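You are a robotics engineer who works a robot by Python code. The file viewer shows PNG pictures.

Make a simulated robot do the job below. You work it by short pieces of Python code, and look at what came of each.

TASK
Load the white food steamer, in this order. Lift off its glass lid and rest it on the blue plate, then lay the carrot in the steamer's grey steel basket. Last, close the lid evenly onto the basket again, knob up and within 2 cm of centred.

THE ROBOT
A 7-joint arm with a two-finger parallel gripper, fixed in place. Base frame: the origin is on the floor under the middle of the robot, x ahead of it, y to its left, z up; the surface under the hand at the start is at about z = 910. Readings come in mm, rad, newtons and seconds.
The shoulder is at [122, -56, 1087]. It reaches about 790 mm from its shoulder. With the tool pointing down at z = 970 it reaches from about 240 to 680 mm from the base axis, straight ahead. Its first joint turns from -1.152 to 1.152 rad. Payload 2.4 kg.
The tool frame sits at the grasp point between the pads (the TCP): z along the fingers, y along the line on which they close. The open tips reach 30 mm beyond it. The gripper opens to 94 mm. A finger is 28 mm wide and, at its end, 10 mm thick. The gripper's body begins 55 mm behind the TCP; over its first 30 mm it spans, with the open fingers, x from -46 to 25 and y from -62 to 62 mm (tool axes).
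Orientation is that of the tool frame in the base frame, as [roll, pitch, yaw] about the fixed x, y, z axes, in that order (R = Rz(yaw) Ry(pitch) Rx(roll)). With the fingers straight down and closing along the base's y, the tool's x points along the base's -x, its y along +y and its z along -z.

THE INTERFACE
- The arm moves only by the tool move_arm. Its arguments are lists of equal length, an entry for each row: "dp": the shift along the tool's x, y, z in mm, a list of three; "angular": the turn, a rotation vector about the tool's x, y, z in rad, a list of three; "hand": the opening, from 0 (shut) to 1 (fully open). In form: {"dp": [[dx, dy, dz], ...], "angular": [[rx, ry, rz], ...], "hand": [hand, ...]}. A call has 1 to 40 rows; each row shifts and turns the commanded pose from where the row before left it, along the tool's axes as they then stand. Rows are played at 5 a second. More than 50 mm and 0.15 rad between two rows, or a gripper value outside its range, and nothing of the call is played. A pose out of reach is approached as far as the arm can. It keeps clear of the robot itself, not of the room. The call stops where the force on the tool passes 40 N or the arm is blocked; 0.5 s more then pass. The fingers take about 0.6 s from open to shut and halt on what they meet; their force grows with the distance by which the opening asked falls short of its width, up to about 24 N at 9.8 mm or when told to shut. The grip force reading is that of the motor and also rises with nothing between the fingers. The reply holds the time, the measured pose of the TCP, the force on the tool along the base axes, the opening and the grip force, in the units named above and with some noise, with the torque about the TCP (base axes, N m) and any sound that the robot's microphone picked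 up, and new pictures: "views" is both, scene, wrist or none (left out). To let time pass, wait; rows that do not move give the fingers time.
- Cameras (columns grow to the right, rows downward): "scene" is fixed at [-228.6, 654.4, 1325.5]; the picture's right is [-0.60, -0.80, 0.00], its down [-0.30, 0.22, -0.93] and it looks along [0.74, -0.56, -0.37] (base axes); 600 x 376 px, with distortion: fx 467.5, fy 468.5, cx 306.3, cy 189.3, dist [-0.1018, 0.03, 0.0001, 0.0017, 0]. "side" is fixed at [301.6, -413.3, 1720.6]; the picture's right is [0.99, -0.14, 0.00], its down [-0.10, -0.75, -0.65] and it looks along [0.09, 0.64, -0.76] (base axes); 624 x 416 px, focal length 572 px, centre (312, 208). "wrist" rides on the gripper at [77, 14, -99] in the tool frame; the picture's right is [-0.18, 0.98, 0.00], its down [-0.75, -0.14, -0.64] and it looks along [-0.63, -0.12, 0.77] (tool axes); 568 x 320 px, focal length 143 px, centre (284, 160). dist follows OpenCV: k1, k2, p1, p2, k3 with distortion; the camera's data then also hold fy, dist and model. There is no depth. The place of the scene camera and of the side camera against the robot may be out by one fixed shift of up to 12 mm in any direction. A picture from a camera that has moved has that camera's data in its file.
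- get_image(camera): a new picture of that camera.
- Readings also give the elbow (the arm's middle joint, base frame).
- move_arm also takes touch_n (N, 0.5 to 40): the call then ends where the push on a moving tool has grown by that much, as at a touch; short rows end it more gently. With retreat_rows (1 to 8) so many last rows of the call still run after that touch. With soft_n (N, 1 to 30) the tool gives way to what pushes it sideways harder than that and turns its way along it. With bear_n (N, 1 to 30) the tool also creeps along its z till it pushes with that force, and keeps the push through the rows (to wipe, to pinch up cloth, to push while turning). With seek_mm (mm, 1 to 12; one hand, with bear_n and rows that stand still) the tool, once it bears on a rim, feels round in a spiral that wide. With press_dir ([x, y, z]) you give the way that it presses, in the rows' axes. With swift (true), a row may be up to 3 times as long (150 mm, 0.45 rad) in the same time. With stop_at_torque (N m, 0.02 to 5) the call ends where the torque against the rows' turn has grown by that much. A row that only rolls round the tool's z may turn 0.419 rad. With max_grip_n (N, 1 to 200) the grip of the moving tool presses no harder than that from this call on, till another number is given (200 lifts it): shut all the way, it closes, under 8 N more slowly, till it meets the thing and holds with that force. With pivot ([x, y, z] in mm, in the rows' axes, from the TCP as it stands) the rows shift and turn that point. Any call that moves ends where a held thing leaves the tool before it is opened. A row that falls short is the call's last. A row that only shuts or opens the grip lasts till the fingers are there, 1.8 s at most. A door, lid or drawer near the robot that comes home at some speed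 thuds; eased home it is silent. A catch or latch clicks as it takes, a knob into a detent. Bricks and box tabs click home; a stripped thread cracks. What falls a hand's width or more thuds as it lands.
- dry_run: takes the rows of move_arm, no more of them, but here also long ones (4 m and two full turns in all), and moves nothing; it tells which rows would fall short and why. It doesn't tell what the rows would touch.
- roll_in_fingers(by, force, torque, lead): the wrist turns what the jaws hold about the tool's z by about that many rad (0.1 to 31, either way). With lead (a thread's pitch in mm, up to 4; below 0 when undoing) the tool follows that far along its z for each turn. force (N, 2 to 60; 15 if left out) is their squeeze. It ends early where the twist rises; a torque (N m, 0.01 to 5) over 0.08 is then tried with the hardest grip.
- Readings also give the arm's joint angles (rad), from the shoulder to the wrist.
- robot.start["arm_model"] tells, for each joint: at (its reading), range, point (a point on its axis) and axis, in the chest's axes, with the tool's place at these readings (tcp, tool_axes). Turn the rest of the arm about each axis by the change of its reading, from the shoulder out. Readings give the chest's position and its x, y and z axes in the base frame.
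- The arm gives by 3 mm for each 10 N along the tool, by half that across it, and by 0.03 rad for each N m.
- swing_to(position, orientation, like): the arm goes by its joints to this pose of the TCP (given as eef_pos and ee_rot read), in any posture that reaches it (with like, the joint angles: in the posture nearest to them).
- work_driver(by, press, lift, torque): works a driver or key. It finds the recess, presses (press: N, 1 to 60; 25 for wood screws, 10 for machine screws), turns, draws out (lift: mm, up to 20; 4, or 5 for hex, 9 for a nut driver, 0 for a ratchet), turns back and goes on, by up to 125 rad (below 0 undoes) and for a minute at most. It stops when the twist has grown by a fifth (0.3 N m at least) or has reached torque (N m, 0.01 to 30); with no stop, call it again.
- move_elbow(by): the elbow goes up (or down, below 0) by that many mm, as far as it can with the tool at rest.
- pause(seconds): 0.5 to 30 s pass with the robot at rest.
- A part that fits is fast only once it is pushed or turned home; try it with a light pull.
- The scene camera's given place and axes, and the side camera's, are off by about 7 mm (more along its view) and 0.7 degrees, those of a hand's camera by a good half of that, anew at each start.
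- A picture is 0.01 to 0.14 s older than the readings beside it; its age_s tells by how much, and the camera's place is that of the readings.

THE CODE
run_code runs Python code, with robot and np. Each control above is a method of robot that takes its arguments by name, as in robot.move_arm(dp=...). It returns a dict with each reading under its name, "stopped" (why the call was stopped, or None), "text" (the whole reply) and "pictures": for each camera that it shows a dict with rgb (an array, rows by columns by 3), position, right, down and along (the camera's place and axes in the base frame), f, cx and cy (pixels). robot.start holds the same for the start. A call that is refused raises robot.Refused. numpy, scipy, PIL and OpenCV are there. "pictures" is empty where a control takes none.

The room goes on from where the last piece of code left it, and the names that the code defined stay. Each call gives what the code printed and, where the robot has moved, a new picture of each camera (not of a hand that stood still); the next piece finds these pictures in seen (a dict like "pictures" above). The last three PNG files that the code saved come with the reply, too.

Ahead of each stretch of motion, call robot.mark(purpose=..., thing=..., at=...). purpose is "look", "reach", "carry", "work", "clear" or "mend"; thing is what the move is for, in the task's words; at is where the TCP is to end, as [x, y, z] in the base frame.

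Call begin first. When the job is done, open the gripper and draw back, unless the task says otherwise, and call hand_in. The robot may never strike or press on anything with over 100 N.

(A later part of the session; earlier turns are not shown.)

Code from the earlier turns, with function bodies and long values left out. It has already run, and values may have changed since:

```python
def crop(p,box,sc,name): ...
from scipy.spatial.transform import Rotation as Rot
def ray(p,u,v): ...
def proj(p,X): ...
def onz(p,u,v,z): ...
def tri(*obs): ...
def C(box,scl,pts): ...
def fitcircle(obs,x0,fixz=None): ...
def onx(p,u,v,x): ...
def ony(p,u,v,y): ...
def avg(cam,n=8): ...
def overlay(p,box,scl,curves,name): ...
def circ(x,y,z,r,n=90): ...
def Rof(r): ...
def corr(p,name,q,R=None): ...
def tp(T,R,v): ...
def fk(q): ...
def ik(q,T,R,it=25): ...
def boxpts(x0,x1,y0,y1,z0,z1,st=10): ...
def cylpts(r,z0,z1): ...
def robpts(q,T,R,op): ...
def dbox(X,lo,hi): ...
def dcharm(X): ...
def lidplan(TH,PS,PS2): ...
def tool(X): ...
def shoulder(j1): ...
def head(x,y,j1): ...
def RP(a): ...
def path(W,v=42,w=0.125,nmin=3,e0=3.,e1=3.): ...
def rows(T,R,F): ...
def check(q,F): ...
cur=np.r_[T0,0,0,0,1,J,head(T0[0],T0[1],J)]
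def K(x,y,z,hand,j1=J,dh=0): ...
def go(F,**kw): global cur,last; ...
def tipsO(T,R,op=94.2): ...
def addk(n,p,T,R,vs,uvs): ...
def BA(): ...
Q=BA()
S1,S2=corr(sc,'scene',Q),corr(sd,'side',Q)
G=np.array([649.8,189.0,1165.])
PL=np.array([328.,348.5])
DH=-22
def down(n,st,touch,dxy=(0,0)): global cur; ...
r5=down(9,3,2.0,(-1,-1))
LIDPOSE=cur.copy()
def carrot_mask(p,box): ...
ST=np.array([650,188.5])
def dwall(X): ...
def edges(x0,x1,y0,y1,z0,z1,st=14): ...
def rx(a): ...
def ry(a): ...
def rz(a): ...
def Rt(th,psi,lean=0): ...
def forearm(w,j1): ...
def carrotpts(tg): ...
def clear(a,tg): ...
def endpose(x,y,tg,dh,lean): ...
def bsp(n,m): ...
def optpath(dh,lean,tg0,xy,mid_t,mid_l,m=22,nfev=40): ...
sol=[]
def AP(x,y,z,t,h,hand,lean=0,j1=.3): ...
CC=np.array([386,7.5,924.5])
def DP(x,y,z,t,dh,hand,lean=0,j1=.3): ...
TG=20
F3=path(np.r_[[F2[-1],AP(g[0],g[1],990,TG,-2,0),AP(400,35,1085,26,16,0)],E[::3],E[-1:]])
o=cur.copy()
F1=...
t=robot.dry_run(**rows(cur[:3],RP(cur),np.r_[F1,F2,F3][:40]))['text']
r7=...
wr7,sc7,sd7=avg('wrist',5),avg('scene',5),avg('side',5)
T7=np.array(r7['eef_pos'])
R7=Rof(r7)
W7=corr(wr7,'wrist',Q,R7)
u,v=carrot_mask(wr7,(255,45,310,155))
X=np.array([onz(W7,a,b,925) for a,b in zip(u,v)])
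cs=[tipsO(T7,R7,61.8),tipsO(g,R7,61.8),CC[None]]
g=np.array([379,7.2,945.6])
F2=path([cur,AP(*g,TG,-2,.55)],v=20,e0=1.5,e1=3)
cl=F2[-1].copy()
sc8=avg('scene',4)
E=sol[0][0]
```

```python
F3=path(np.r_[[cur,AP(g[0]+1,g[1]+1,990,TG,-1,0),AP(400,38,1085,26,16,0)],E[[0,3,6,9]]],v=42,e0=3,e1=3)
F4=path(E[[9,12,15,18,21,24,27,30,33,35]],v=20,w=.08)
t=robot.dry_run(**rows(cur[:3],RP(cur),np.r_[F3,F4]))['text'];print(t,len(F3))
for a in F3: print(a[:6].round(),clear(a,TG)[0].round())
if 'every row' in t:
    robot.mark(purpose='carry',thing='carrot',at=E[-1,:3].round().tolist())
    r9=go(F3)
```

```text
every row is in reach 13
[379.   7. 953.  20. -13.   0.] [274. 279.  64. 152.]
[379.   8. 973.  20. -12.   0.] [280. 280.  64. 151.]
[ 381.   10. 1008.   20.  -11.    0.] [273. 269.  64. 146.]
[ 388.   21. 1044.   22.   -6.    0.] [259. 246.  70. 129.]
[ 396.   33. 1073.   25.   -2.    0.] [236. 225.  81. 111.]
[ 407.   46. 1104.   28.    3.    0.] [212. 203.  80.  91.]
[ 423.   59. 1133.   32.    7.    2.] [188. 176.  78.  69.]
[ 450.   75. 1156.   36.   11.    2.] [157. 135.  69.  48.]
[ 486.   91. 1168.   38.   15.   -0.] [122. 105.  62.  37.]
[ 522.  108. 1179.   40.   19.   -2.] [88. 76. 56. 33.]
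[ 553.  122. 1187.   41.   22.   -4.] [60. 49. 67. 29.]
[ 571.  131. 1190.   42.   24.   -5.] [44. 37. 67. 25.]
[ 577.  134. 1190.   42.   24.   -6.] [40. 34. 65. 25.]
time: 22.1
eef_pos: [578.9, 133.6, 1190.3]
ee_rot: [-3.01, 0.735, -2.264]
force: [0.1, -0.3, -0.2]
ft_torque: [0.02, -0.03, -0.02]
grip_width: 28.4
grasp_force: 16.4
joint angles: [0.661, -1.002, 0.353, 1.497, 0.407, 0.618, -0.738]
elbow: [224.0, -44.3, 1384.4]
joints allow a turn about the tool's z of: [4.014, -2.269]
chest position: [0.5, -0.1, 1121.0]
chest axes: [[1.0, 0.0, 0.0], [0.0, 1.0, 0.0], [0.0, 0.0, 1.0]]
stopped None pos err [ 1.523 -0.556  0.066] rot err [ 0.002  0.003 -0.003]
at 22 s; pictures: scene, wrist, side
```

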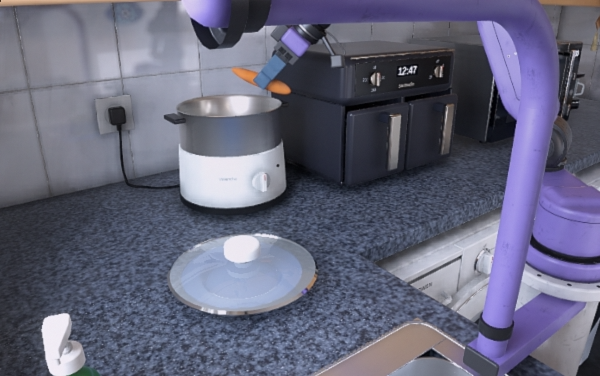

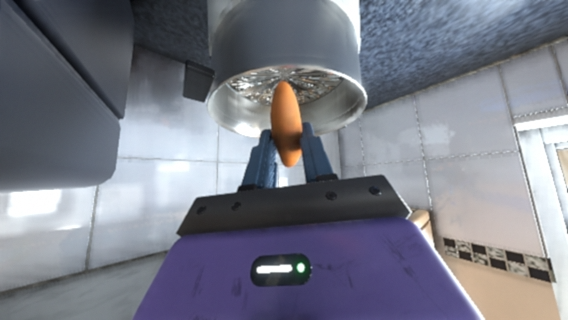

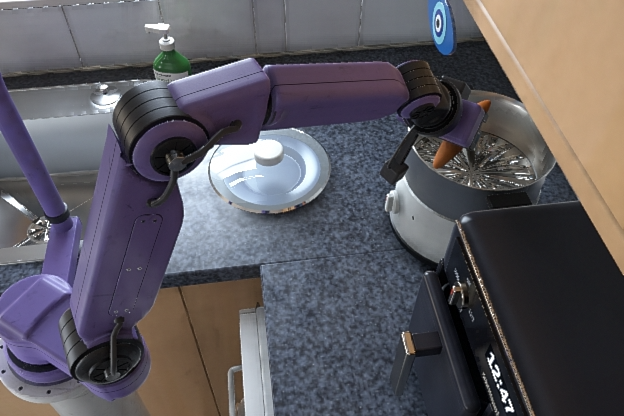

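```python
wr9,sc9,sd9=avg('wrist',4),avg('scene',4),avg('side',4)
T9=np.array(r9['eef_pos']);R9=Rof(r9);W9=corr(wr9,'wrist',Q,R9)
a,_=tri((S1,290.5,91),(S2,434,168),(W9,283,80.5));b,_2=tri((S1,233,69.5),(S2,489,100),(W9,290,167))
ca,cb=R9.T@(a-T9),R9.T@(b-T9);print(ca,_,cb,_2,carrotpts(20)[[0,-1]])
def carrotpts(tg):
    t=np.linspace(-.92,.92,9);return np.c_[(ca+cb)/2+t[:,None]*(cb-ca)/2,14.5*np.sqrt(1-(t/1.05)**2)]
_,_,X=clear(cur,TG);f,_=forearm(T9-198*R9[:,2],0.66)
def sph(p,S):
    out=[]
    for c in S:
        d=c[:3]-p['position'];d/=np.linalg.norm(d);e1=np.cross(d,[0,0,1]);e1/=np.linalg.norm(e1);e2=np.cross(d,e1)
        out+=[c[:3]+c[3]*(np.cos(t)*e1+np.sin(t)*e2) for t in np.linspace(0,6.28,40)]
    return np.array(out)
m=corr(sd9,'side',Q);overlay(m,(300,20,560,220),5,[X[X[:,3]==0,:3],sph(m,X[X[:,3]>0]),sph(m,f[::3])],'a.png')
m=corr(sc9,'scene',Q);overlay(m,(170,0,380,130),6,[X[X[:,3]==0,:3],sph(m,X[X[:,3]>0]),sph(m,f[::3])],'b.png')
overlay(W9,(170,0,400,180),5,[circ(*ST,1121,112)],'c.png')
F4=path(np.r_[E[[9,12,15,18,21,24,27,30]],[DP(636,164,1086,25,32.3,0,-2)]],v=22,w=.08,e0=2,e1=2.5)
F5=np.array([DP(636,164+min(i,3)/3,1086-3*i,25-min(i,4),32.3,0,-2+min(i,4)/2) for i in range(1,9)])
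for a in np.r_[F4,F5]: print(a[:6].round(),clear(a,TG)[0].round())
check(r9['joint angles'],np.r_[F4,F5]);
```

```text
[59.854  6.356 -4.531] [1.5, 0.2, 1.4] [-59.31   -8.35   48.783] [2.1, 2.1, 1.2] [[ 56.382   0.      1.479   8.015]
 [-56.382   0.     42.521   8.015]]
[ 582.  136. 1190.   43.   25.   -6.] [38. 32. 64. 27.]
[ 596.  143. 1189.   43.   26.   -7.] [34. 27. 62. 25.]
[ 614.  152. 1182.   43.   28.   -8.] [29. 25. 66. 22.]
[ 626.  158. 1167.   41.   29.   -9.] [30. 28. 71. 21.]
[ 633.  161. 1147.   39.   29.   -9.] [25. 37. 74. 24.]
[ 635.  163. 1126.   35.   30.   -8.] [25. 46. 76. 25.]
[ 637.  163. 1107.   32.   31.   -6.] [27. 50. 78. 22.]
[ 637.  164. 1093.   28.   32.   -4.] [29. 47. 79. 20.]
[ 636.  164. 1087.   26.   32.   -3.] [28. 47. 79. 20.]
[ 636.  164. 1086.   25.   32.   -2.] [27. 47. 79. 19.]
[ 636.  164. 1083.   24.   32.   -2.] [27. 45. 80. 19.]
[ 636.  165. 1080.   23.   32.   -1.] [27. 44. 81. 20.]
[ 636.  165. 1077.   22.   32.   -0.] [27. 42. 82. 19.]
[ 636.  165. 1074.   21.   32.    0.] [28. 41. 83. 19.]
[ 636.  165. 1071.   21.   32.    0.] [30. 42. 83. 18.]
[ 636.  165. 1068.   21.   32.    0.] [33. 43. 83. 17.]
[ 636.  165. 1065.   21.   32.    0.] [36. 44. 83. 15.]
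[ 636.  165. 1062.   21.   32.    0.] [38. 45. 83. 14.]
[ 582  136 1190   43   25   -6] q [ 0.66 -1.    0.36  1.49  0.41  0.61 -0.75] e0 cab38 charm32 fry79 rim47 camrim130 low1157
[ 596  143 1189   43   26   -7] q [ 0.64 -0.98  0.41  1.42  0.42  0.63 -0.79] e0 cab34 charm27 fry85 rim57 camrim118 low1156
[ 614  152 1182   43   28   -8] q [ 0.61 -0.95  0.48  1.34  0.42  0.64 -0.82] e0 cab28 charm25 fry90 rim67 camrim101 low1149
[ 626  158 1167   41   29   -9] q [ 0.59 -0.93  0.54  1.29  0.4   0.65 -0.83] e0 cab24 charm28 fry92 rim63 camrim82 low1133
[ 633  161 1147   39   29   -9] q [ 0.56 -0.9   0.59  1.27  0.37  0.67 -0.82] e0 cab18 charm37 fry93 rim47 camrim66 low1113
[ 635  163 1126   35   30   -8] q [ 0.53 -0.88  0.63  1.24  0.34  0.7  -0.8 ] e0 cab18 charm44 fry88 rim32 camrim53 low1092
[ 637  163 1107   32   31   -6] q [ 0.5  -0.84  0.68  1.2   0.31  0.76 -0.77] e0 cab20 charm42 fry86 rim22 camrim42 low1073
[ 637  164 1093   28   32   -4] q [ 0.46 -0.79  0.72  1.14  0.29  0.85 -0.76] e0 cab21 charm39 fry84 rim20 camrim36 low1059
[ 636  164 1087   26   32   -3] q [ 0.44 -0.77  0.75  1.11  0.28  0.91 -0.75] e0 cab21 charm39 fry83 rim20 camrim34 low1054
[ 636  164 1086   25   32   -2] q [ 0.43 -0.76  0.76  1.09  0.28  0.93 -0.75] e0 cab21 charm39 fry83 rim19 camrim34 low1052
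[ 636  164 1083   24   32   -2] q [ 0.42 -0.75  0.77  1.08  0.27  0.95 -0.74] e0 cab21 charm38 fry84 rim19 camrim32 low1050
[ 636  165 1080   23   32   -1] q [ 0.41 -0.73  0.78  1.06  0.26  0.97 -0.74] e0 cab22 charm38 fry84 rim19 camrim30 low1047
[ 636  165 1077   22   32    0] q [ 0.4  -0.72  0.8   1.04  0.25  1.   -0.73] e0 cab23 charm37 fry84 rim19 camrim29 low1044
[ 636  165 1074   21   32    0] q [ 0.38 -0.71  0.81  1.02  0.25  1.02 -0.72] e0 cab24 charm36 fry84 rim19 camrim27 low1041
[ 636  165 1071   21   32    0] q [ 0.39 -0.71  0.81  1.03  0.25  1.01 -0.72] e0 cab27 charm37 fry82 rim18 camrim25 low1038
[ 636  165 1068   21   32    0] q [ 0.39 -0.71  0.82  1.03  0.25  1.   -0.73] e0 cab29 charm38 fry81 rim17 camrim24 low1035
[ 636  165 1065   21   32    0] q [ 0.39 -0.72  0.82  1.04  0.25  1.   -0.73] e0 cab32 charm39 fry80 rim16 camrim22 low1032
[ 636  165 1062   21   32    0] q [ 0.39 -0.72  0.82  1.04  0.25  0.99 -0.73] e0 cab34 charm41 fry79 rim15 camrim21 low1029
at 22 s; pictures: a.png, b.png, c.png
```

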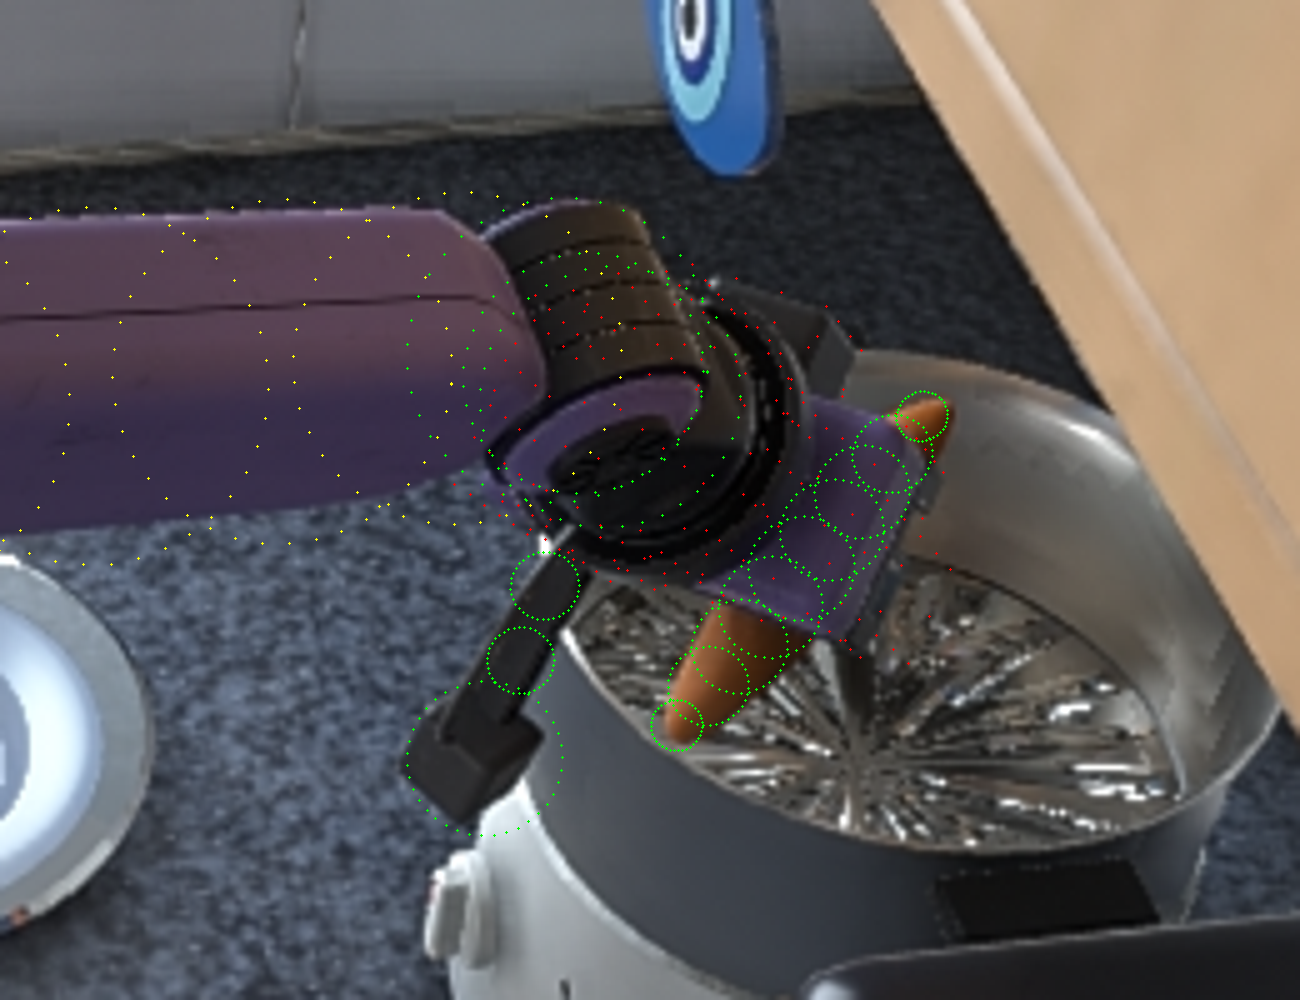

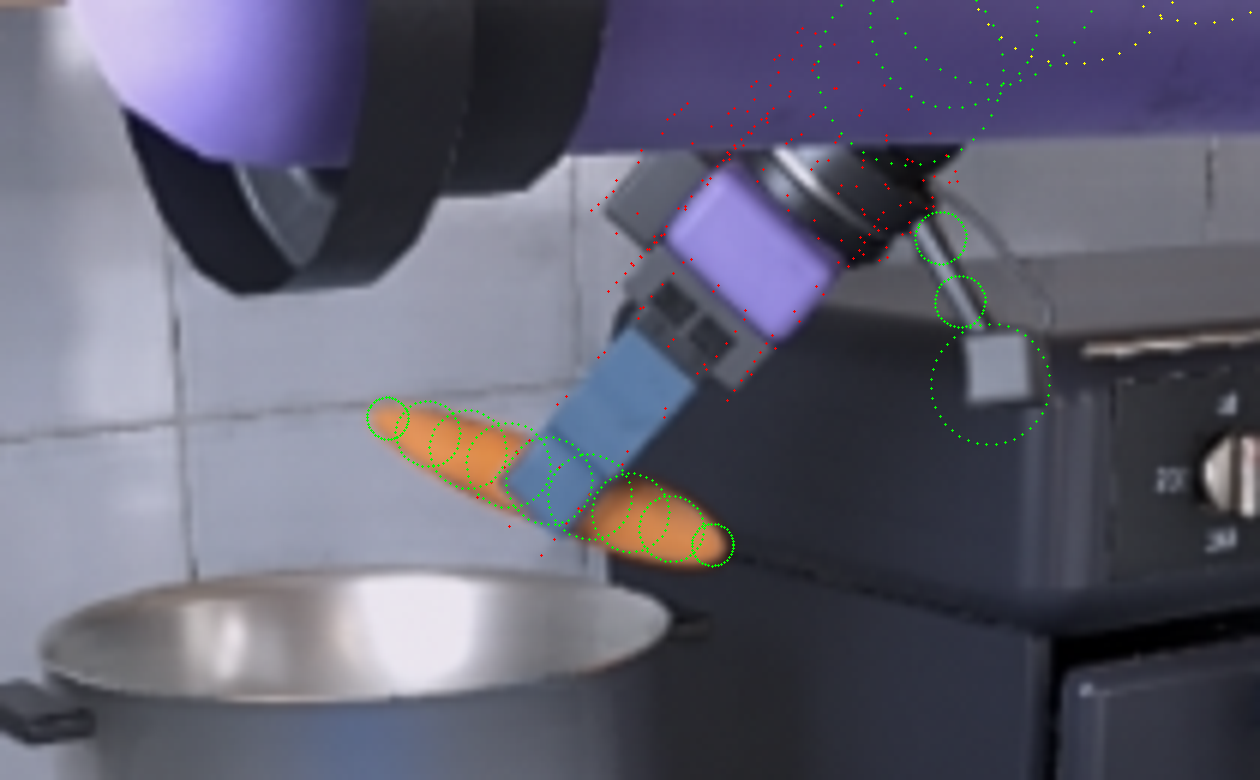

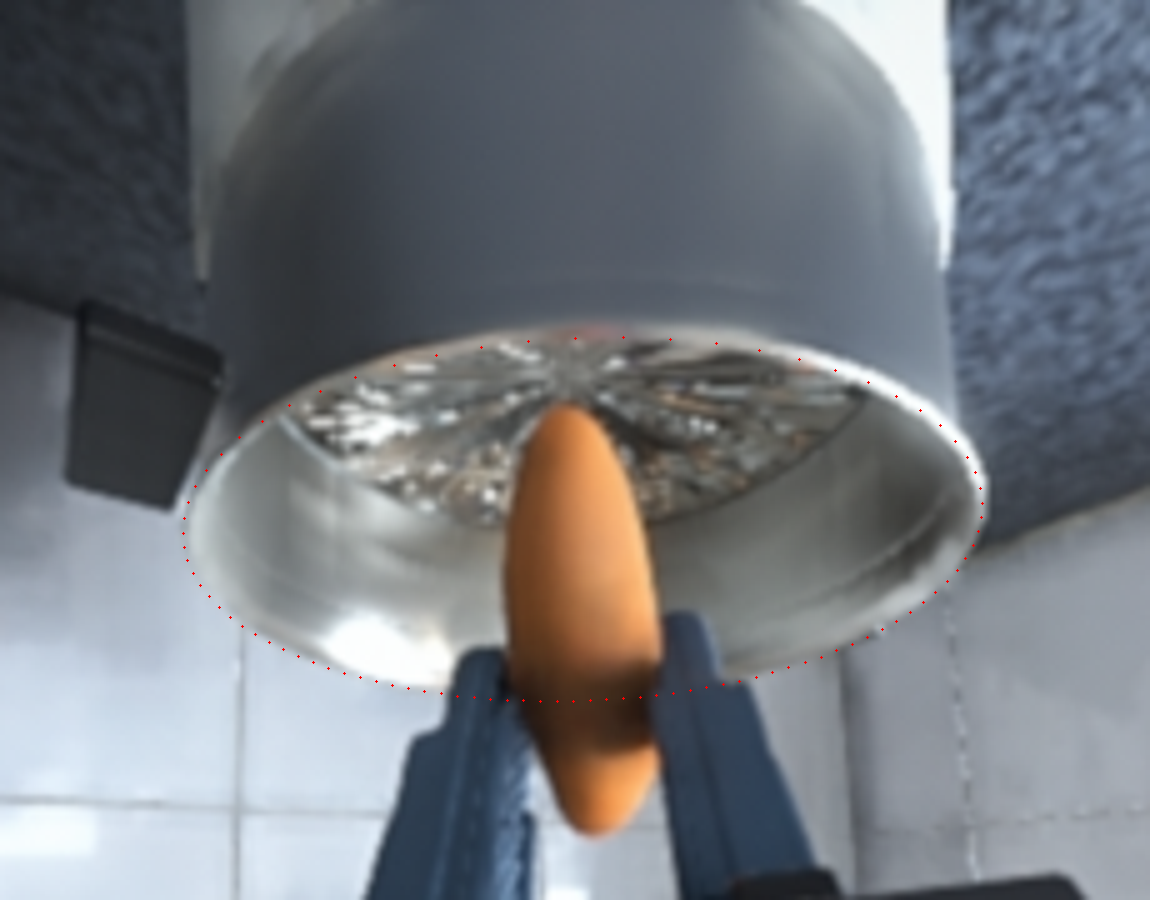

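```python
r10=go(F4,views='none')
if r10['stopped'] is None and np.linalg.norm(r10['force'])<2.5:
    r11=go(F5,touch_n=2.0)
    i=np.argmin(np.abs(F5[:,2]-r11['eef_pos'][2]));cur=F5[i].copy();cur[2]=r11['eef_pos'][2]
    print(cur,Rot.from_matrix(Rof(r11)@RP(cur).T).as_rotvec())
crop(avg('scene',4),(150,0,380,160),6,'a.png');crop(avg('side',4),(340,20,580,240),5,'b.png')
```

```text
time: 24.3
eef_pos: [636.9, 164.0, 1084.0]
ee_rot: [-3.105, 0.441, -2.183]
force: [-0.7, -0.6, -0.3]
ft_torque: [-0.02, 0.01, -0.02]
grip_width: 28.4
grasp_force: 16.7
joint angles: [0.456, -0.785, 0.771, 1.072, 0.278, 0.934, -0.745]
elbow: [330.2, 10.9, 1311.8]
joints allow a turn about the tool's z of: [4.014, -2.269]
chest position: [0.5, -0.1, 1121.0]
chest axes: [[1.0, 0.0, 0.0], [0.0, 1.0, 0.0], [0.0, 0.0, 1.0]]
stopped None pos err [ 0.9 -0.  -2. ] rot err [ 0.005 -0.001 -0.002]
time: 26.0
eef_pos: [635.7, 165.3, 1073.2]
ee_rot: [-3.14, 0.366, -2.194]
force: [0.2, 0.8, -0.6]
ft_torque: [-0.03, 0.0, -0.02]
grip_width: 28.4
grasp_force: 16.2
joint angles: [0.403, -0.731, 0.817, 1.007, 0.244, 1.025, -0.714]
elbow: [340.5, 22.3, 1301.0]
joints allow a turn about the tool's z of: [3.84, -2.269]
chest position: [0.5, -0.1, 1121.0]
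chest axes: [[1.0, 0.0, 0.0], [0.0, 1.0, 0.0], [0.0, 0.0, 1.0]]
stopped in row 6: the force on the tool changed by as much as was asked; the commanded pose now lies on the row's line, as far along as the tool got
stopped stopped in row 6: the force on the tool changed by as much as was asked; the commanded pose now lies on the row's line, as far along as the tool got pos err [-0.3  0.3 11.2] rot err [-0.001 -0.001 -0.   ]
[ 636.   165.  1073.2   21.    32.3    0.     0.     0.3    0. ] [-0.001 -0.001 -0.   ]
at 26 s; pictures: scene, wrist, side, a.png, b.png
```

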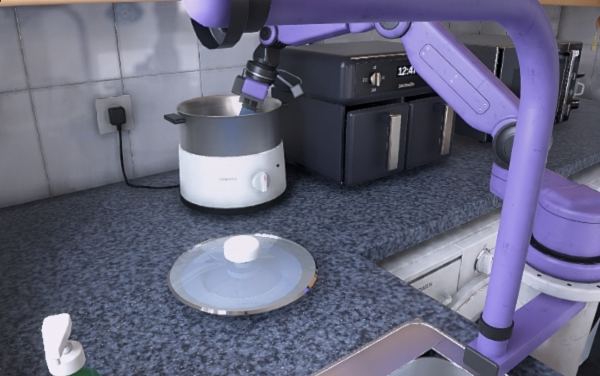

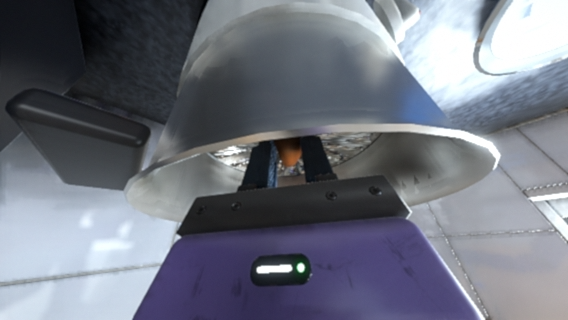

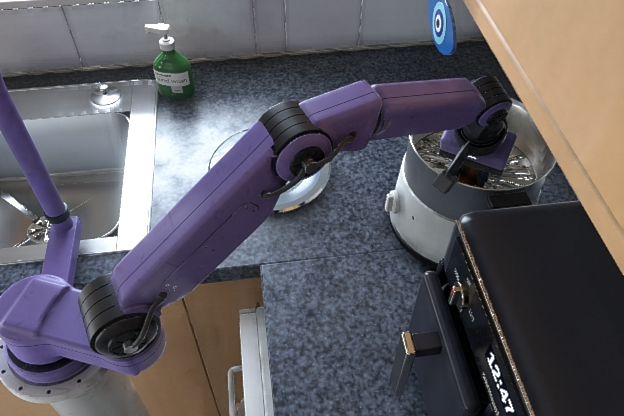

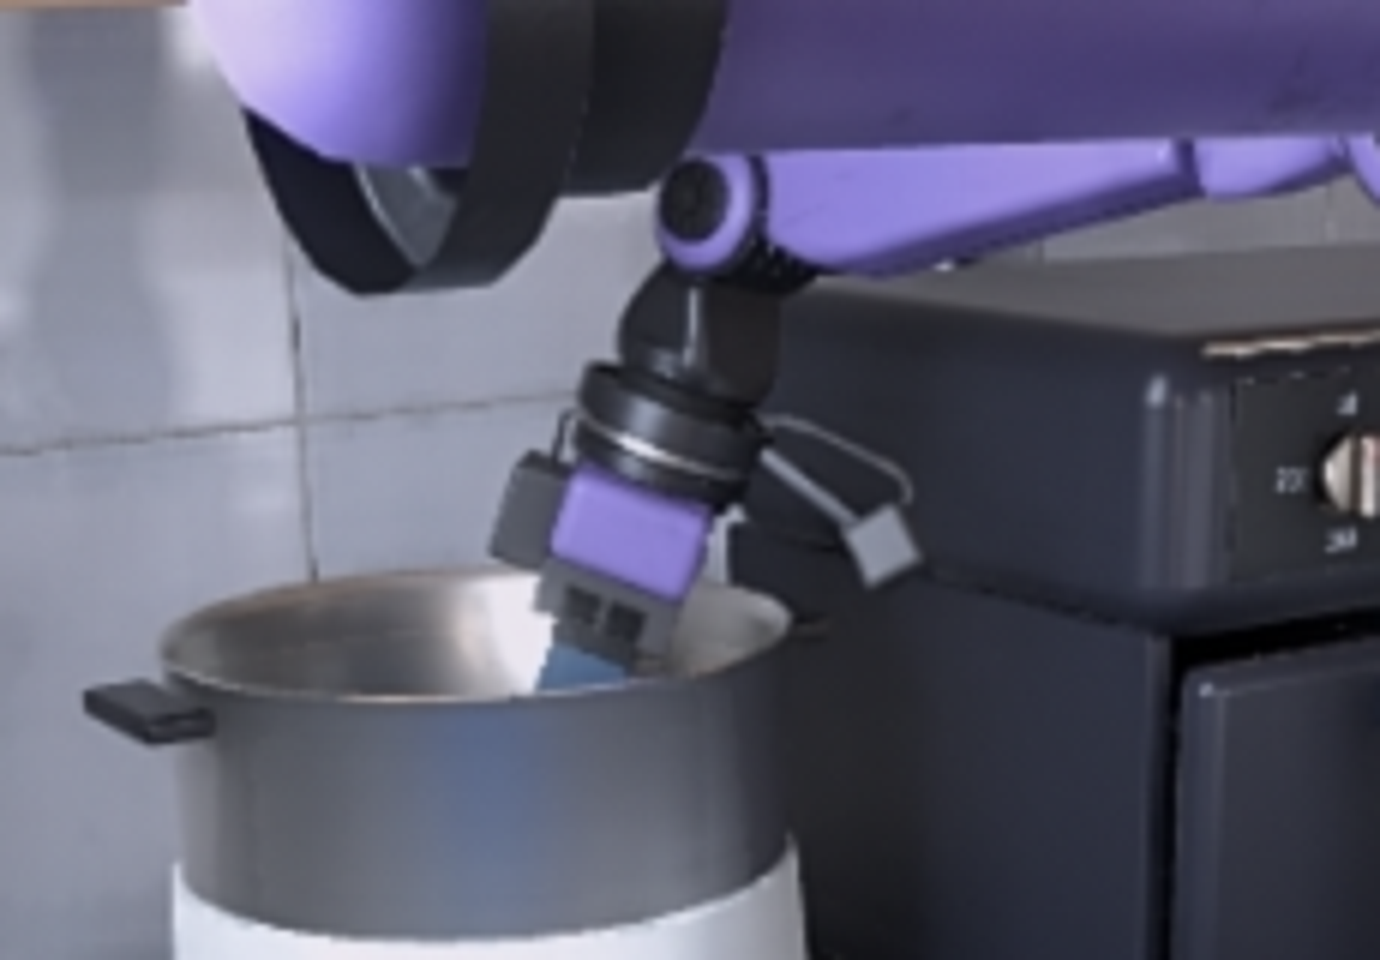

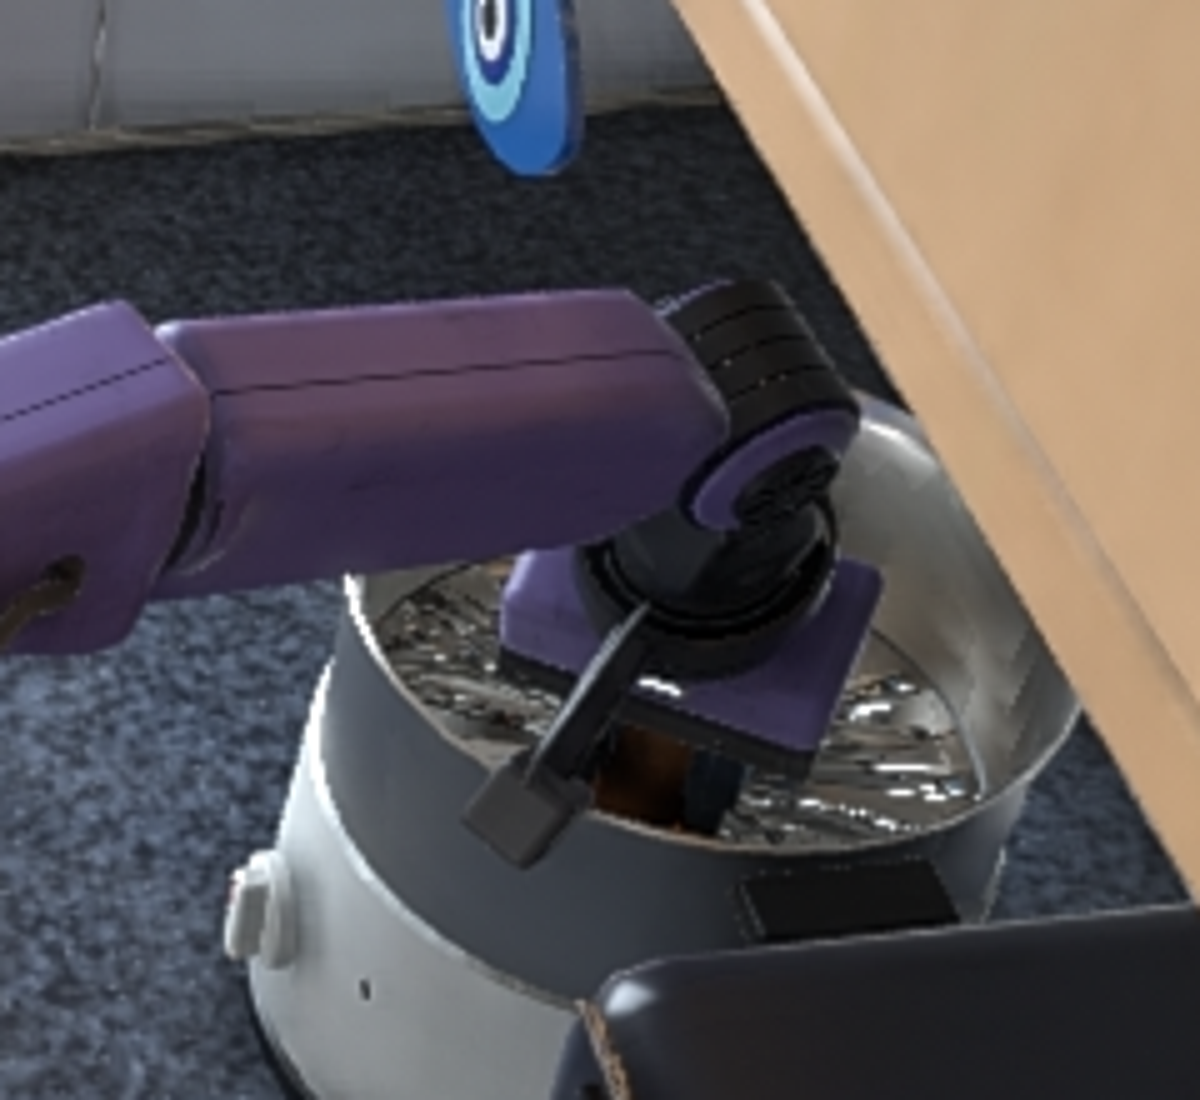

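```python
kp=np.array(r5['eef_pos'])+14.3*Rof(r5)[:,2]+[0,0,4.5];print(kp)
cs=[circ(kp[0],kp[1],kp[2],27,40),circ(kp[0],kp[1],kp[2]-45,117)]
overlay(corr(sc9,'scene',Q),(150,210,340,330),6,cs,'a.png');overlay(corr(sd9,'side',Q),(190,110,350,230),6,cs,'b.png')
o=cur.copy();o[6]=.55
def wh(a,h,dz=0): a=a.copy();a[6]=h;a[2]+=dz;return a
LP=LIDPOSE.copy();LP[2]=982.5
F6=path([o,wh(E[32],.55),wh(E[28],.58),wh(E[24],.6),wh(E[20],.62),wh(E[15],.65,-3),DP(560,133,1184,45,19,.7,-4),DP(500,158,1183,49,7,.75),DP(440,225,1165,56,0,.8),DP(365,305,1095,64,-7,.85),DP(LP[0]+3,LP[1]-2,1030,66.5,-20,.85),wh(LP,.85,26)],v=38,w=.115,e0=4,e1=2.5)
F7=path([F6[-1],wh(LP,.8)],v=20,e0=1.5)
F8=path([wh(LP,0),K(*(PL+[2,0]),1035,0,.3,DH+2),K(358,343,1110,0,.3,-12),K(420,300,1180,0,.3,-2),K(505,222,1191,0,.35),K(600,178,1187,0),K(G[0],G[1],G[2]+14,0)],v=38,e1=4)
q=check(r11['joint angles'],F6)
print(len(F6),len(F7),len(F8))
print(robot.dry_run(**rows(cur[:3],RP(cur),np.r_[F6,F7[-1:],F8][:40]))['text'])
```

```text
[326.842 347.97  981.903]
[ 636  165 1075   22   32    0] q [ 0.41 -0.74  0.81  1.02  0.25  1.01 -0.72] e0 cab25 charm37 fry82 rim18 camrim27 low1041
[ 637  165 1080   24   32   -2] q [ 0.44 -0.77  0.79  1.06  0.26  0.95 -0.73] e0 cab24 charm37 fry83 rim19 camrim30 low1046
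[ 637  164 1090   27   32   -4] q [ 0.48 -0.81  0.74  1.12  0.28  0.87 -0.74] e0 cab22 charm38 fry83 rim20 camrim34 low1055
[ 637  163 1108   32   31   -6] q [ 0.53 -0.87  0.69  1.19  0.3   0.76 -0.77] e0 cab20 charm42 fry85 rim22 camrim43 low1072
[ 634  162 1140   38   30   -9] q [ 0.58 -0.93  0.61  1.24  0.35  0.68 -0.8 ] e0 cab18 charm41 fry91 rim41 camrim61 low1102
[ 622  156 1173   42   28   -9] q [ 0.62 -0.97  0.53  1.29  0.4   0.65 -0.82] e0 cab25 charm26 fry91 rim55 camrim90 low1136
[ 591  141 1183   44   24   -6] q [ 0.71 -1.07  0.42  1.44  0.42  0.58 -0.76] e0 cab43 charm32 fry79 rim37 camrim117 low1147
[ 556  133 1184   45   18   -4] q [ 0.77 -1.16  0.31  1.62  0.39  0.48 -0.62] e0 cab67 charm44 fry70 rim29 camrim142 low1150
[ 522  145 1184   47   11   -1] q [ 0.76 -1.22  0.2   1.78  0.33  0.36 -0.43] e0 cab95 charm60 fry88 rim33 camrim163 low1152
[ 491  165 1182   50    6    0] q [ 0.7  -1.26  0.11  1.92  0.19  0.24 -0.23] e0 cab123 charm77 fry119 rim36 camrim180 low1152
[ 467  191 1176   53    3    0] q [ 0.6  -1.24  0.06  2.05  0.05  0.12 -0.06] e0 cab148 charm95 fry152 rim39 camrim191 low1147
[ 445  219 1167   55    1    0] q [ 0.35 -1.05 -0.03  2.22 -0.06 -0.01  0.06] e0 cab173 charm108 fry182 rim49 camrim202 low1139
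[ 423  244 1155   58   -2    0] q [ 0.15 -0.88 -0.08  2.36 -0.01 -0.15  0.01] e0 cab199 charm129 fry211 rim66 camrim216 low1127
[ 402  268 1136   60   -3    0] q [ 0.04 -0.84 -0.06  2.46  0.04 -0.31 -0.03] e0 cab227 charm157 fry237 rim87 camrim231 low1109
[ 382  289 1115   63   -5    0] q [-0.04 -0.84  0.    2.54  0.09 -0.49 -0.06] e0 cab256 charm187 fry262 rim112 camrim248 low1088
[ 361  308 1091   64   -8    0] q [-0.05 -0.94  0.11  2.57  0.21 -0.68 -0.1 ] e8 cab288 charm219 fry288 rim138 camrim268 low1064
[ 340  324 1066   66  -13    0] q [-0.03 -1.13  0.25  2.57  0.41 -0.86 -0.13] e9 cab321 charm256 fry317 rim164 camrim293 low1037
[ 322  336 1037   66  -19    0] q [-0.06 -1.23  0.41  2.57  0.58 -1.02 -0.09] e2 cab355 charm292 fry344 rim185 camrim317 low1006
[ 318  339 1016   66  -21    0] q [-0.09 -1.25  0.52  2.56  0.62 -1.11 -0.04] e0 cab360 charm311 fry351 rim190 camrim325 low985
[ 317  339 1008   66  -22    0] q [-0.09 -1.26  0.55  2.55  0.63 -1.13 -0.02] e0 cab360 charm317 fry352 rim190 camrim326 low977
20 4 18
every row is in reach
at 26 s; pictures: scene, wrist, side, a.png, b.png
```

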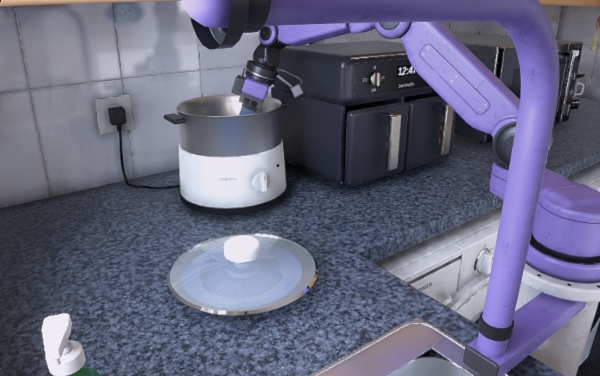

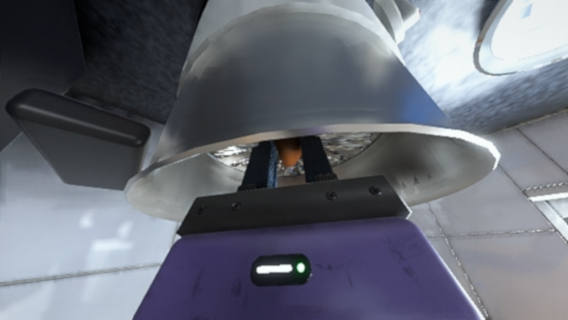

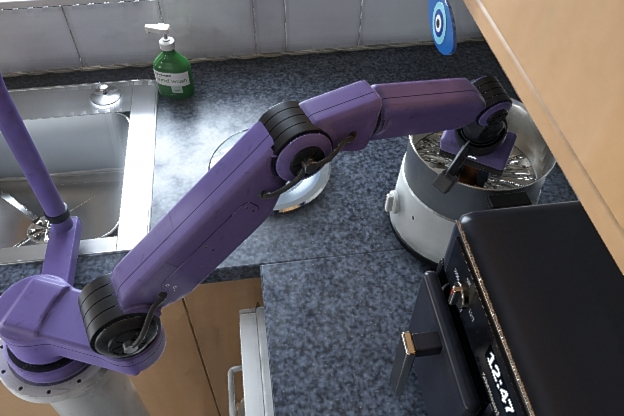

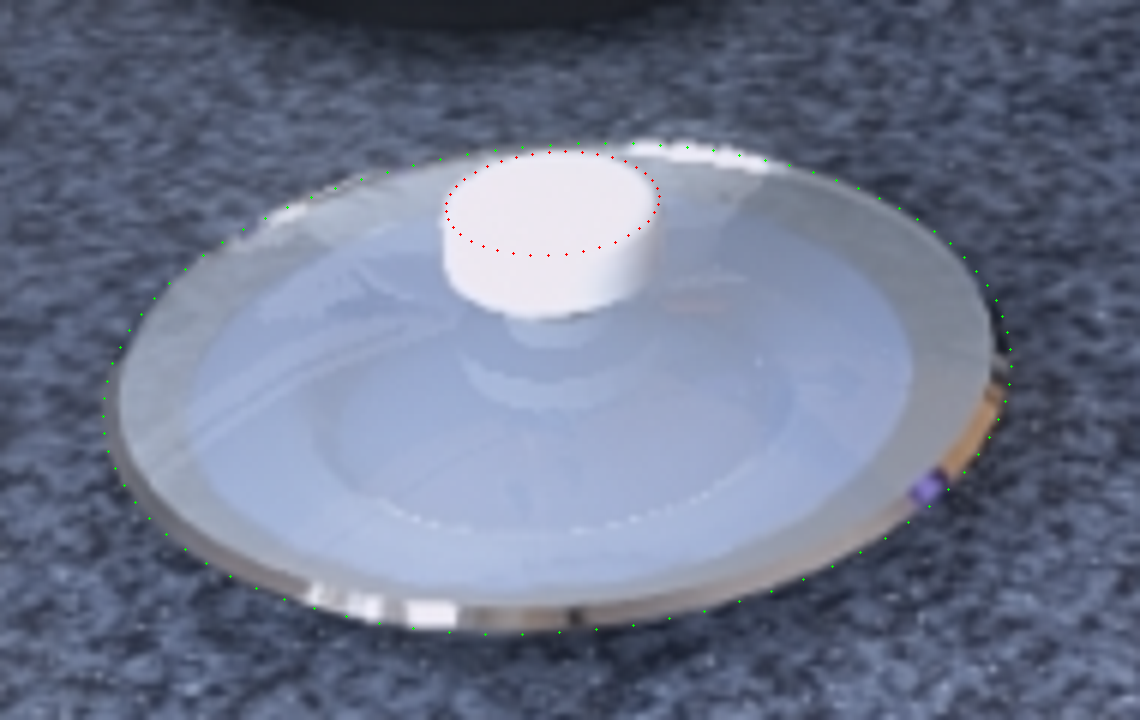

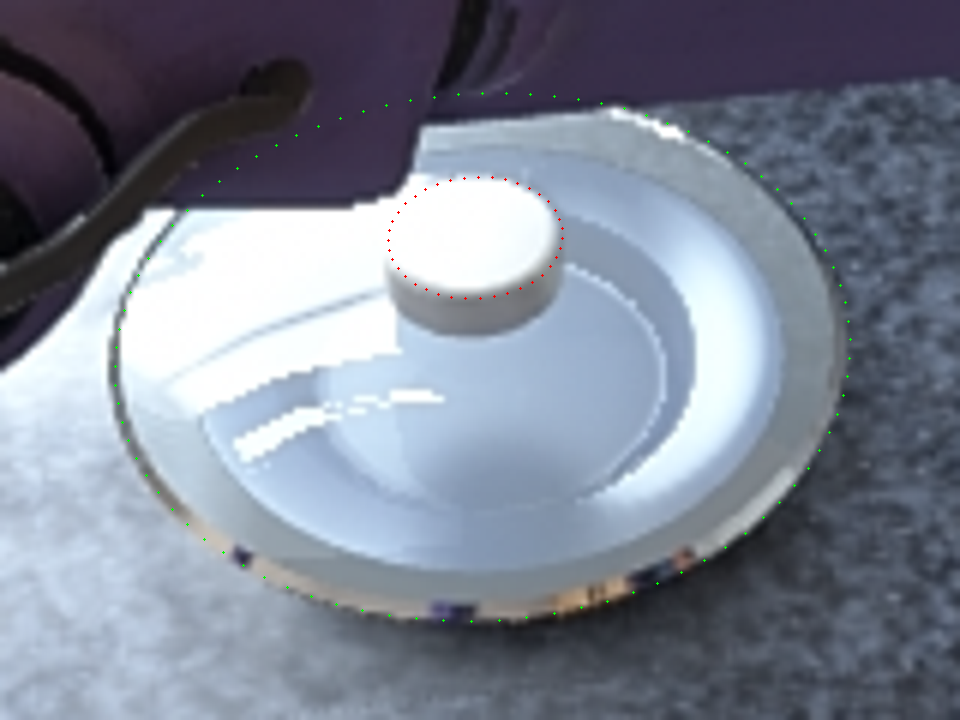

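```python
F6=path([o,wh(E[32],.55),wh(E[28],.58),wh(E[24],.6),wh(E[20],.62),wh(E[15],.65,-3),DP(560,133,1184,45,19,.7,-4),DP(500,158,1183,49,7,.75),DP(440,225,1165,56,0,.8),DP(365,305,1095,64,-7,.85),DP(LP[0]+3,LP[1]-2,1030,66.5,-20,.85),wh(LP,.85,22),wh(LP,.85)],v=38,w=.115,e0=4,e1=4)
t=robot.dry_run(**rows(cur[:3],RP(cur),np.r_[F6,F8][:40]))['text'];print(t,len(F6))
if 'every row' in t:
    robot.mark(purpose='clear',thing='carrot',at=o[:3].round().tolist())
    r12=go(np.array([o,o]),views='none',max_grip_n=200)
    if r12['grip_width']>45:
        robot.mark(purpose='reach',thing='glass lid',at=LP[:3].round().tolist())
        r13=go(F6)
crop(avg('side',4),(370,60,580,280),5,'b.png');crop(avg('scene',4),(150,170,400,330),6,'a.png')
```

```text
every row is in reach 21
time: 26.7
eef_pos: [635.8, 165.3, 1073.2]
ee_rot: [-3.14, 0.366, -2.194]
force: [-0.1, -0.4, 0.0]
mean force: [-0.02, -0.02, -0.16]
ft_torque: [0.0, 0.01, 0.03]
grip_width: 51.4
grasp_force: 0.1
joint angles: [0.403, -0.731, 0.817, 1.007, 0.244, 1.025, -0.714]
elbow: [340.5, 22.3, 1301.0]
joints allow a turn about the tool's z of: [3.84, -2.269]
chest position: [0.5, -0.1, 1121.0]
chest axes: [[1.0, 0.0, 0.0], [0.0, 1.0, 0.0], [0.0, 0.0, 1.0]]
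stopped None pos err [-0.2  0.3  0. ] rot err [-0.001 -0.001 -0.   ]
time: 31.2
eef_pos: [317.8, 337.9, 982.3]
ee_rot: [-3.14, 1.163, -2.413]
force: [-0.5, -0.4, 0.4]
ft_torque: [0.01, 0.04, 0.02]
grip_width: 80.2
grasp_force: 0.0
joint angles: [0.22, -1.59, 0.689, 2.379, 0.668, -1.103, -0.052]
elbow: [171.9, 171.7, 1327.7]
joints allow a turn about the tool's z of: [3.142, -2.967]
chest position: [0.5, -0.1, 1121.0]
chest axes: [[1.0, 0.0, 0.0], [0.0, 1.0, 0.0], [0.0, 0.0, 1.0]]
stopped None pos err [ 0.8 -1.4 -0.2] rot err [ 0.001 -0.002  0.002]
at 31 s; pictures: scene, wrist, side, b.png, a.png
```

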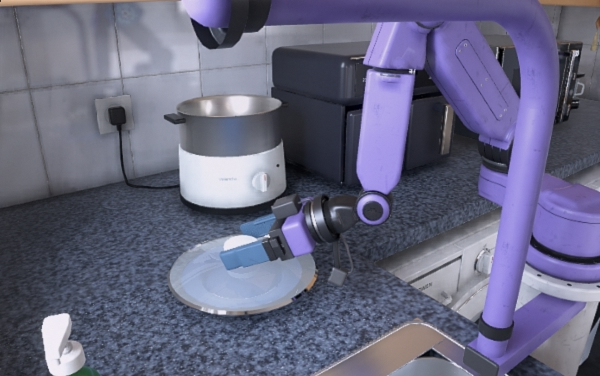

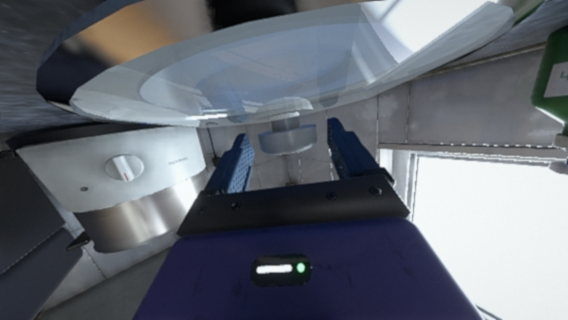

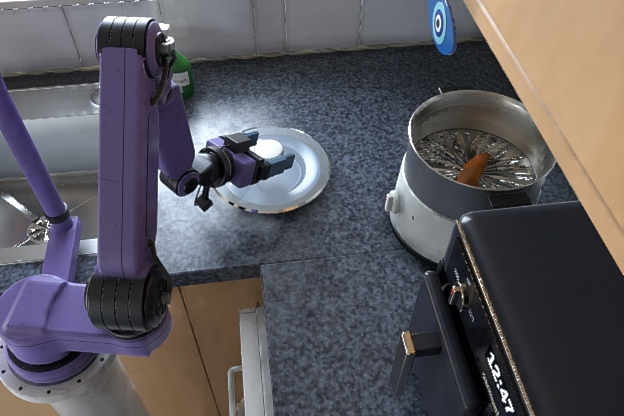

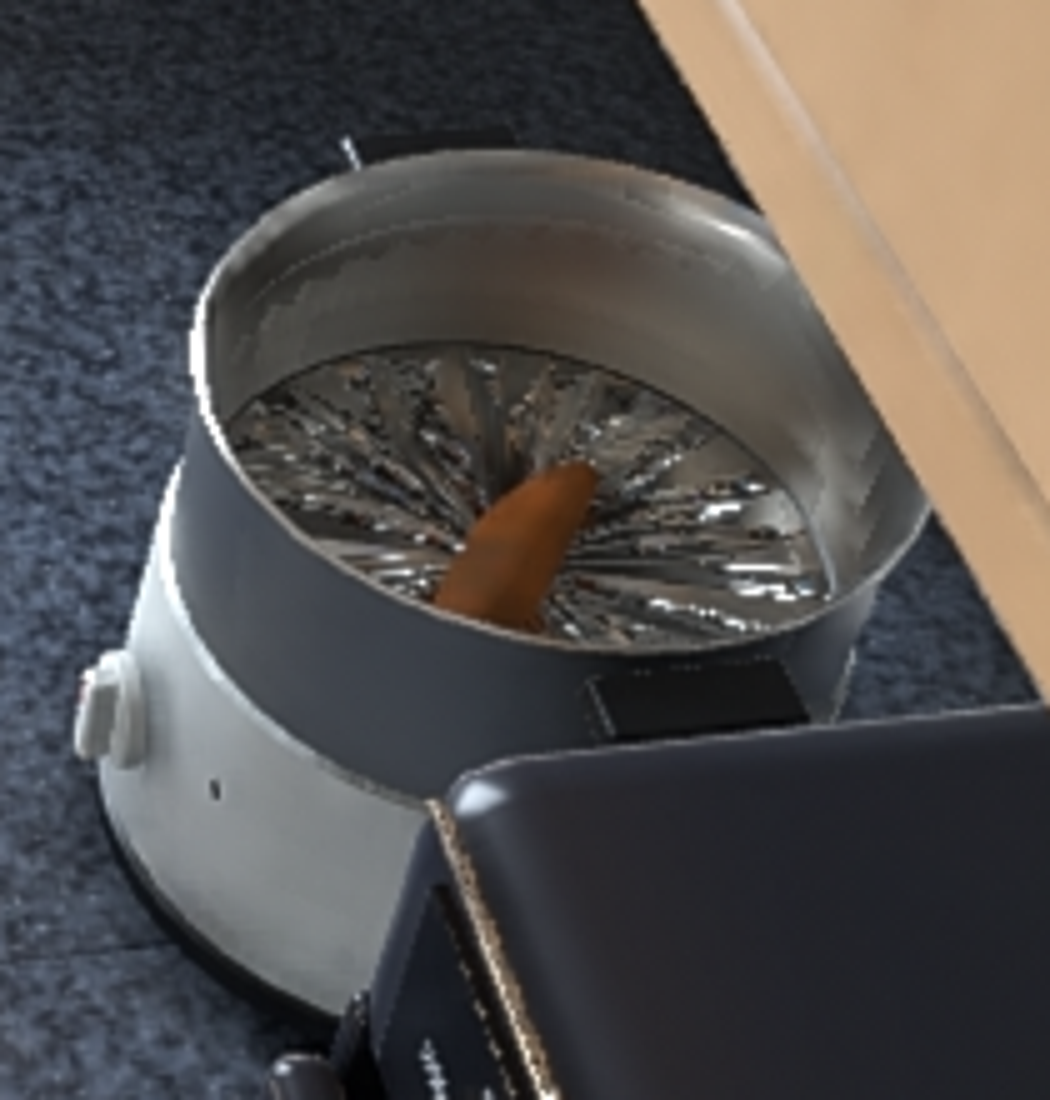

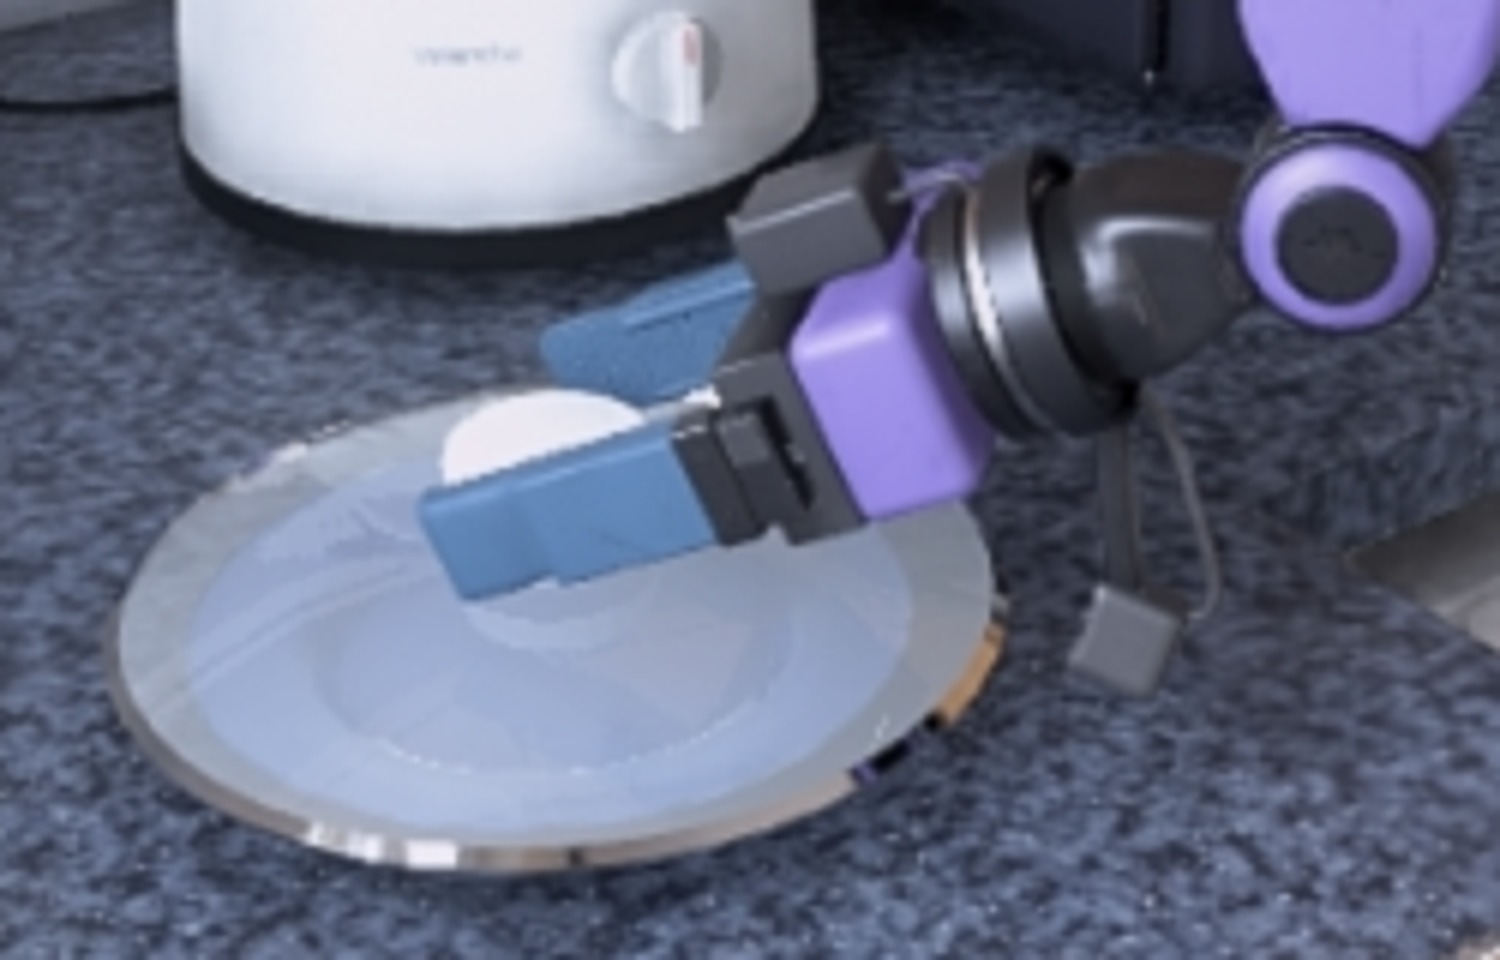

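```python
r14=go(np.array([wh(cur,0)]),views='none')
F8=path([cur,K(*(PL+[2,0]),1035,0,.3,DH+2),K(358,343,1110,0,.3,-12),K(420,300,1180,0,.3,-2),K(505,222,1192,0,.35),K(600,177,1187,0),K(G[0]+.5,G[1]+.5,G[2]+14,0)],v=38,e0=3,e1=4)
t=robot.dry_run(**rows(cur[:3],RP(cur),F8))['text'];print(t)
print([round(dcharm(robpts(r14['joint angles'],a[:3],RP(a),55)[0]).min()) for a in F8[-7:]])
if 'every row' in t and 53<r14['grip_width']<57 and r14['grasp_force']>20:
    robot.mark(purpose='carry',thing='glass lid',at=K(*G,0)[:3].round().tolist())
    r15=go(F8)
crop(avg('scene',4),(160,20,340,140),8,'a.png');crop(avg('side',4),(370,60,580,280),5,'b.png');crop(avg('wrist',4),(0,0,568,200),2,'c.png')
```

```text
time: 32.4
eef_pos: [317.9, 338.0, 982.6]
ee_rot: [-3.14, 1.163, -2.413]
force: [-0.2, -0.7, -0.5]
mean force: [0.26, -0.18, -0.04]
ft_torque: [0.02, -0.05, -0.04]
grip_width: 54.7
grasp_force: 23.9
joint angles: [0.22, -1.59, 0.688, 2.379, 0.665, -1.103, -0.052]
elbow: [171.9, 171.7, 1327.7]
joints allow a turn about the tool's z of: [3.142, -2.967]
chest position: [0.5, -0.1, 1121.0]
chest axes: [[1.0, 0.0, 0.0], [0.0, 1.0, 0.0], [0.0, 0.0, 1.0]]
stopped None pos err [ 0.9 -1.3  0.1] rot err [ 0.001 -0.002  0.002]
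every row is in reach
[58, 49, 29, 18, 16, 14, 14]
time: 36.5
eef_pos: [637.8, 183.2, 1184.1]
ee_rot: [3.137, 1.158, -2.706]
force: [-0.5, -0.6, -3.4]
ft_torque: [-0.06, 0.05, -0.02]
grip_width: 54.7
grasp_force: 23.9
joint angles: [0.539, -0.995, 0.45, 1.625, 0.166, -0.094, -0.155]
elbow: [251.8, -1.2, 1370.4]
joints allow a turn about the tool's z of: [5.585, -4.363]
chest position: [0.6, -0.1, 1121.0]
chest axes: [[1.0, 0.0, 0.0], [0.0, 1.0, 0.0], [0.0, 0.0, 1.0]]
stopped None pos err [ 0.807 -0.118 -1.28 ] rot err [0.001 0.003 0.005]
at 36 s; pictures: scene, wrist, side, a.png, b.png, c.png
```

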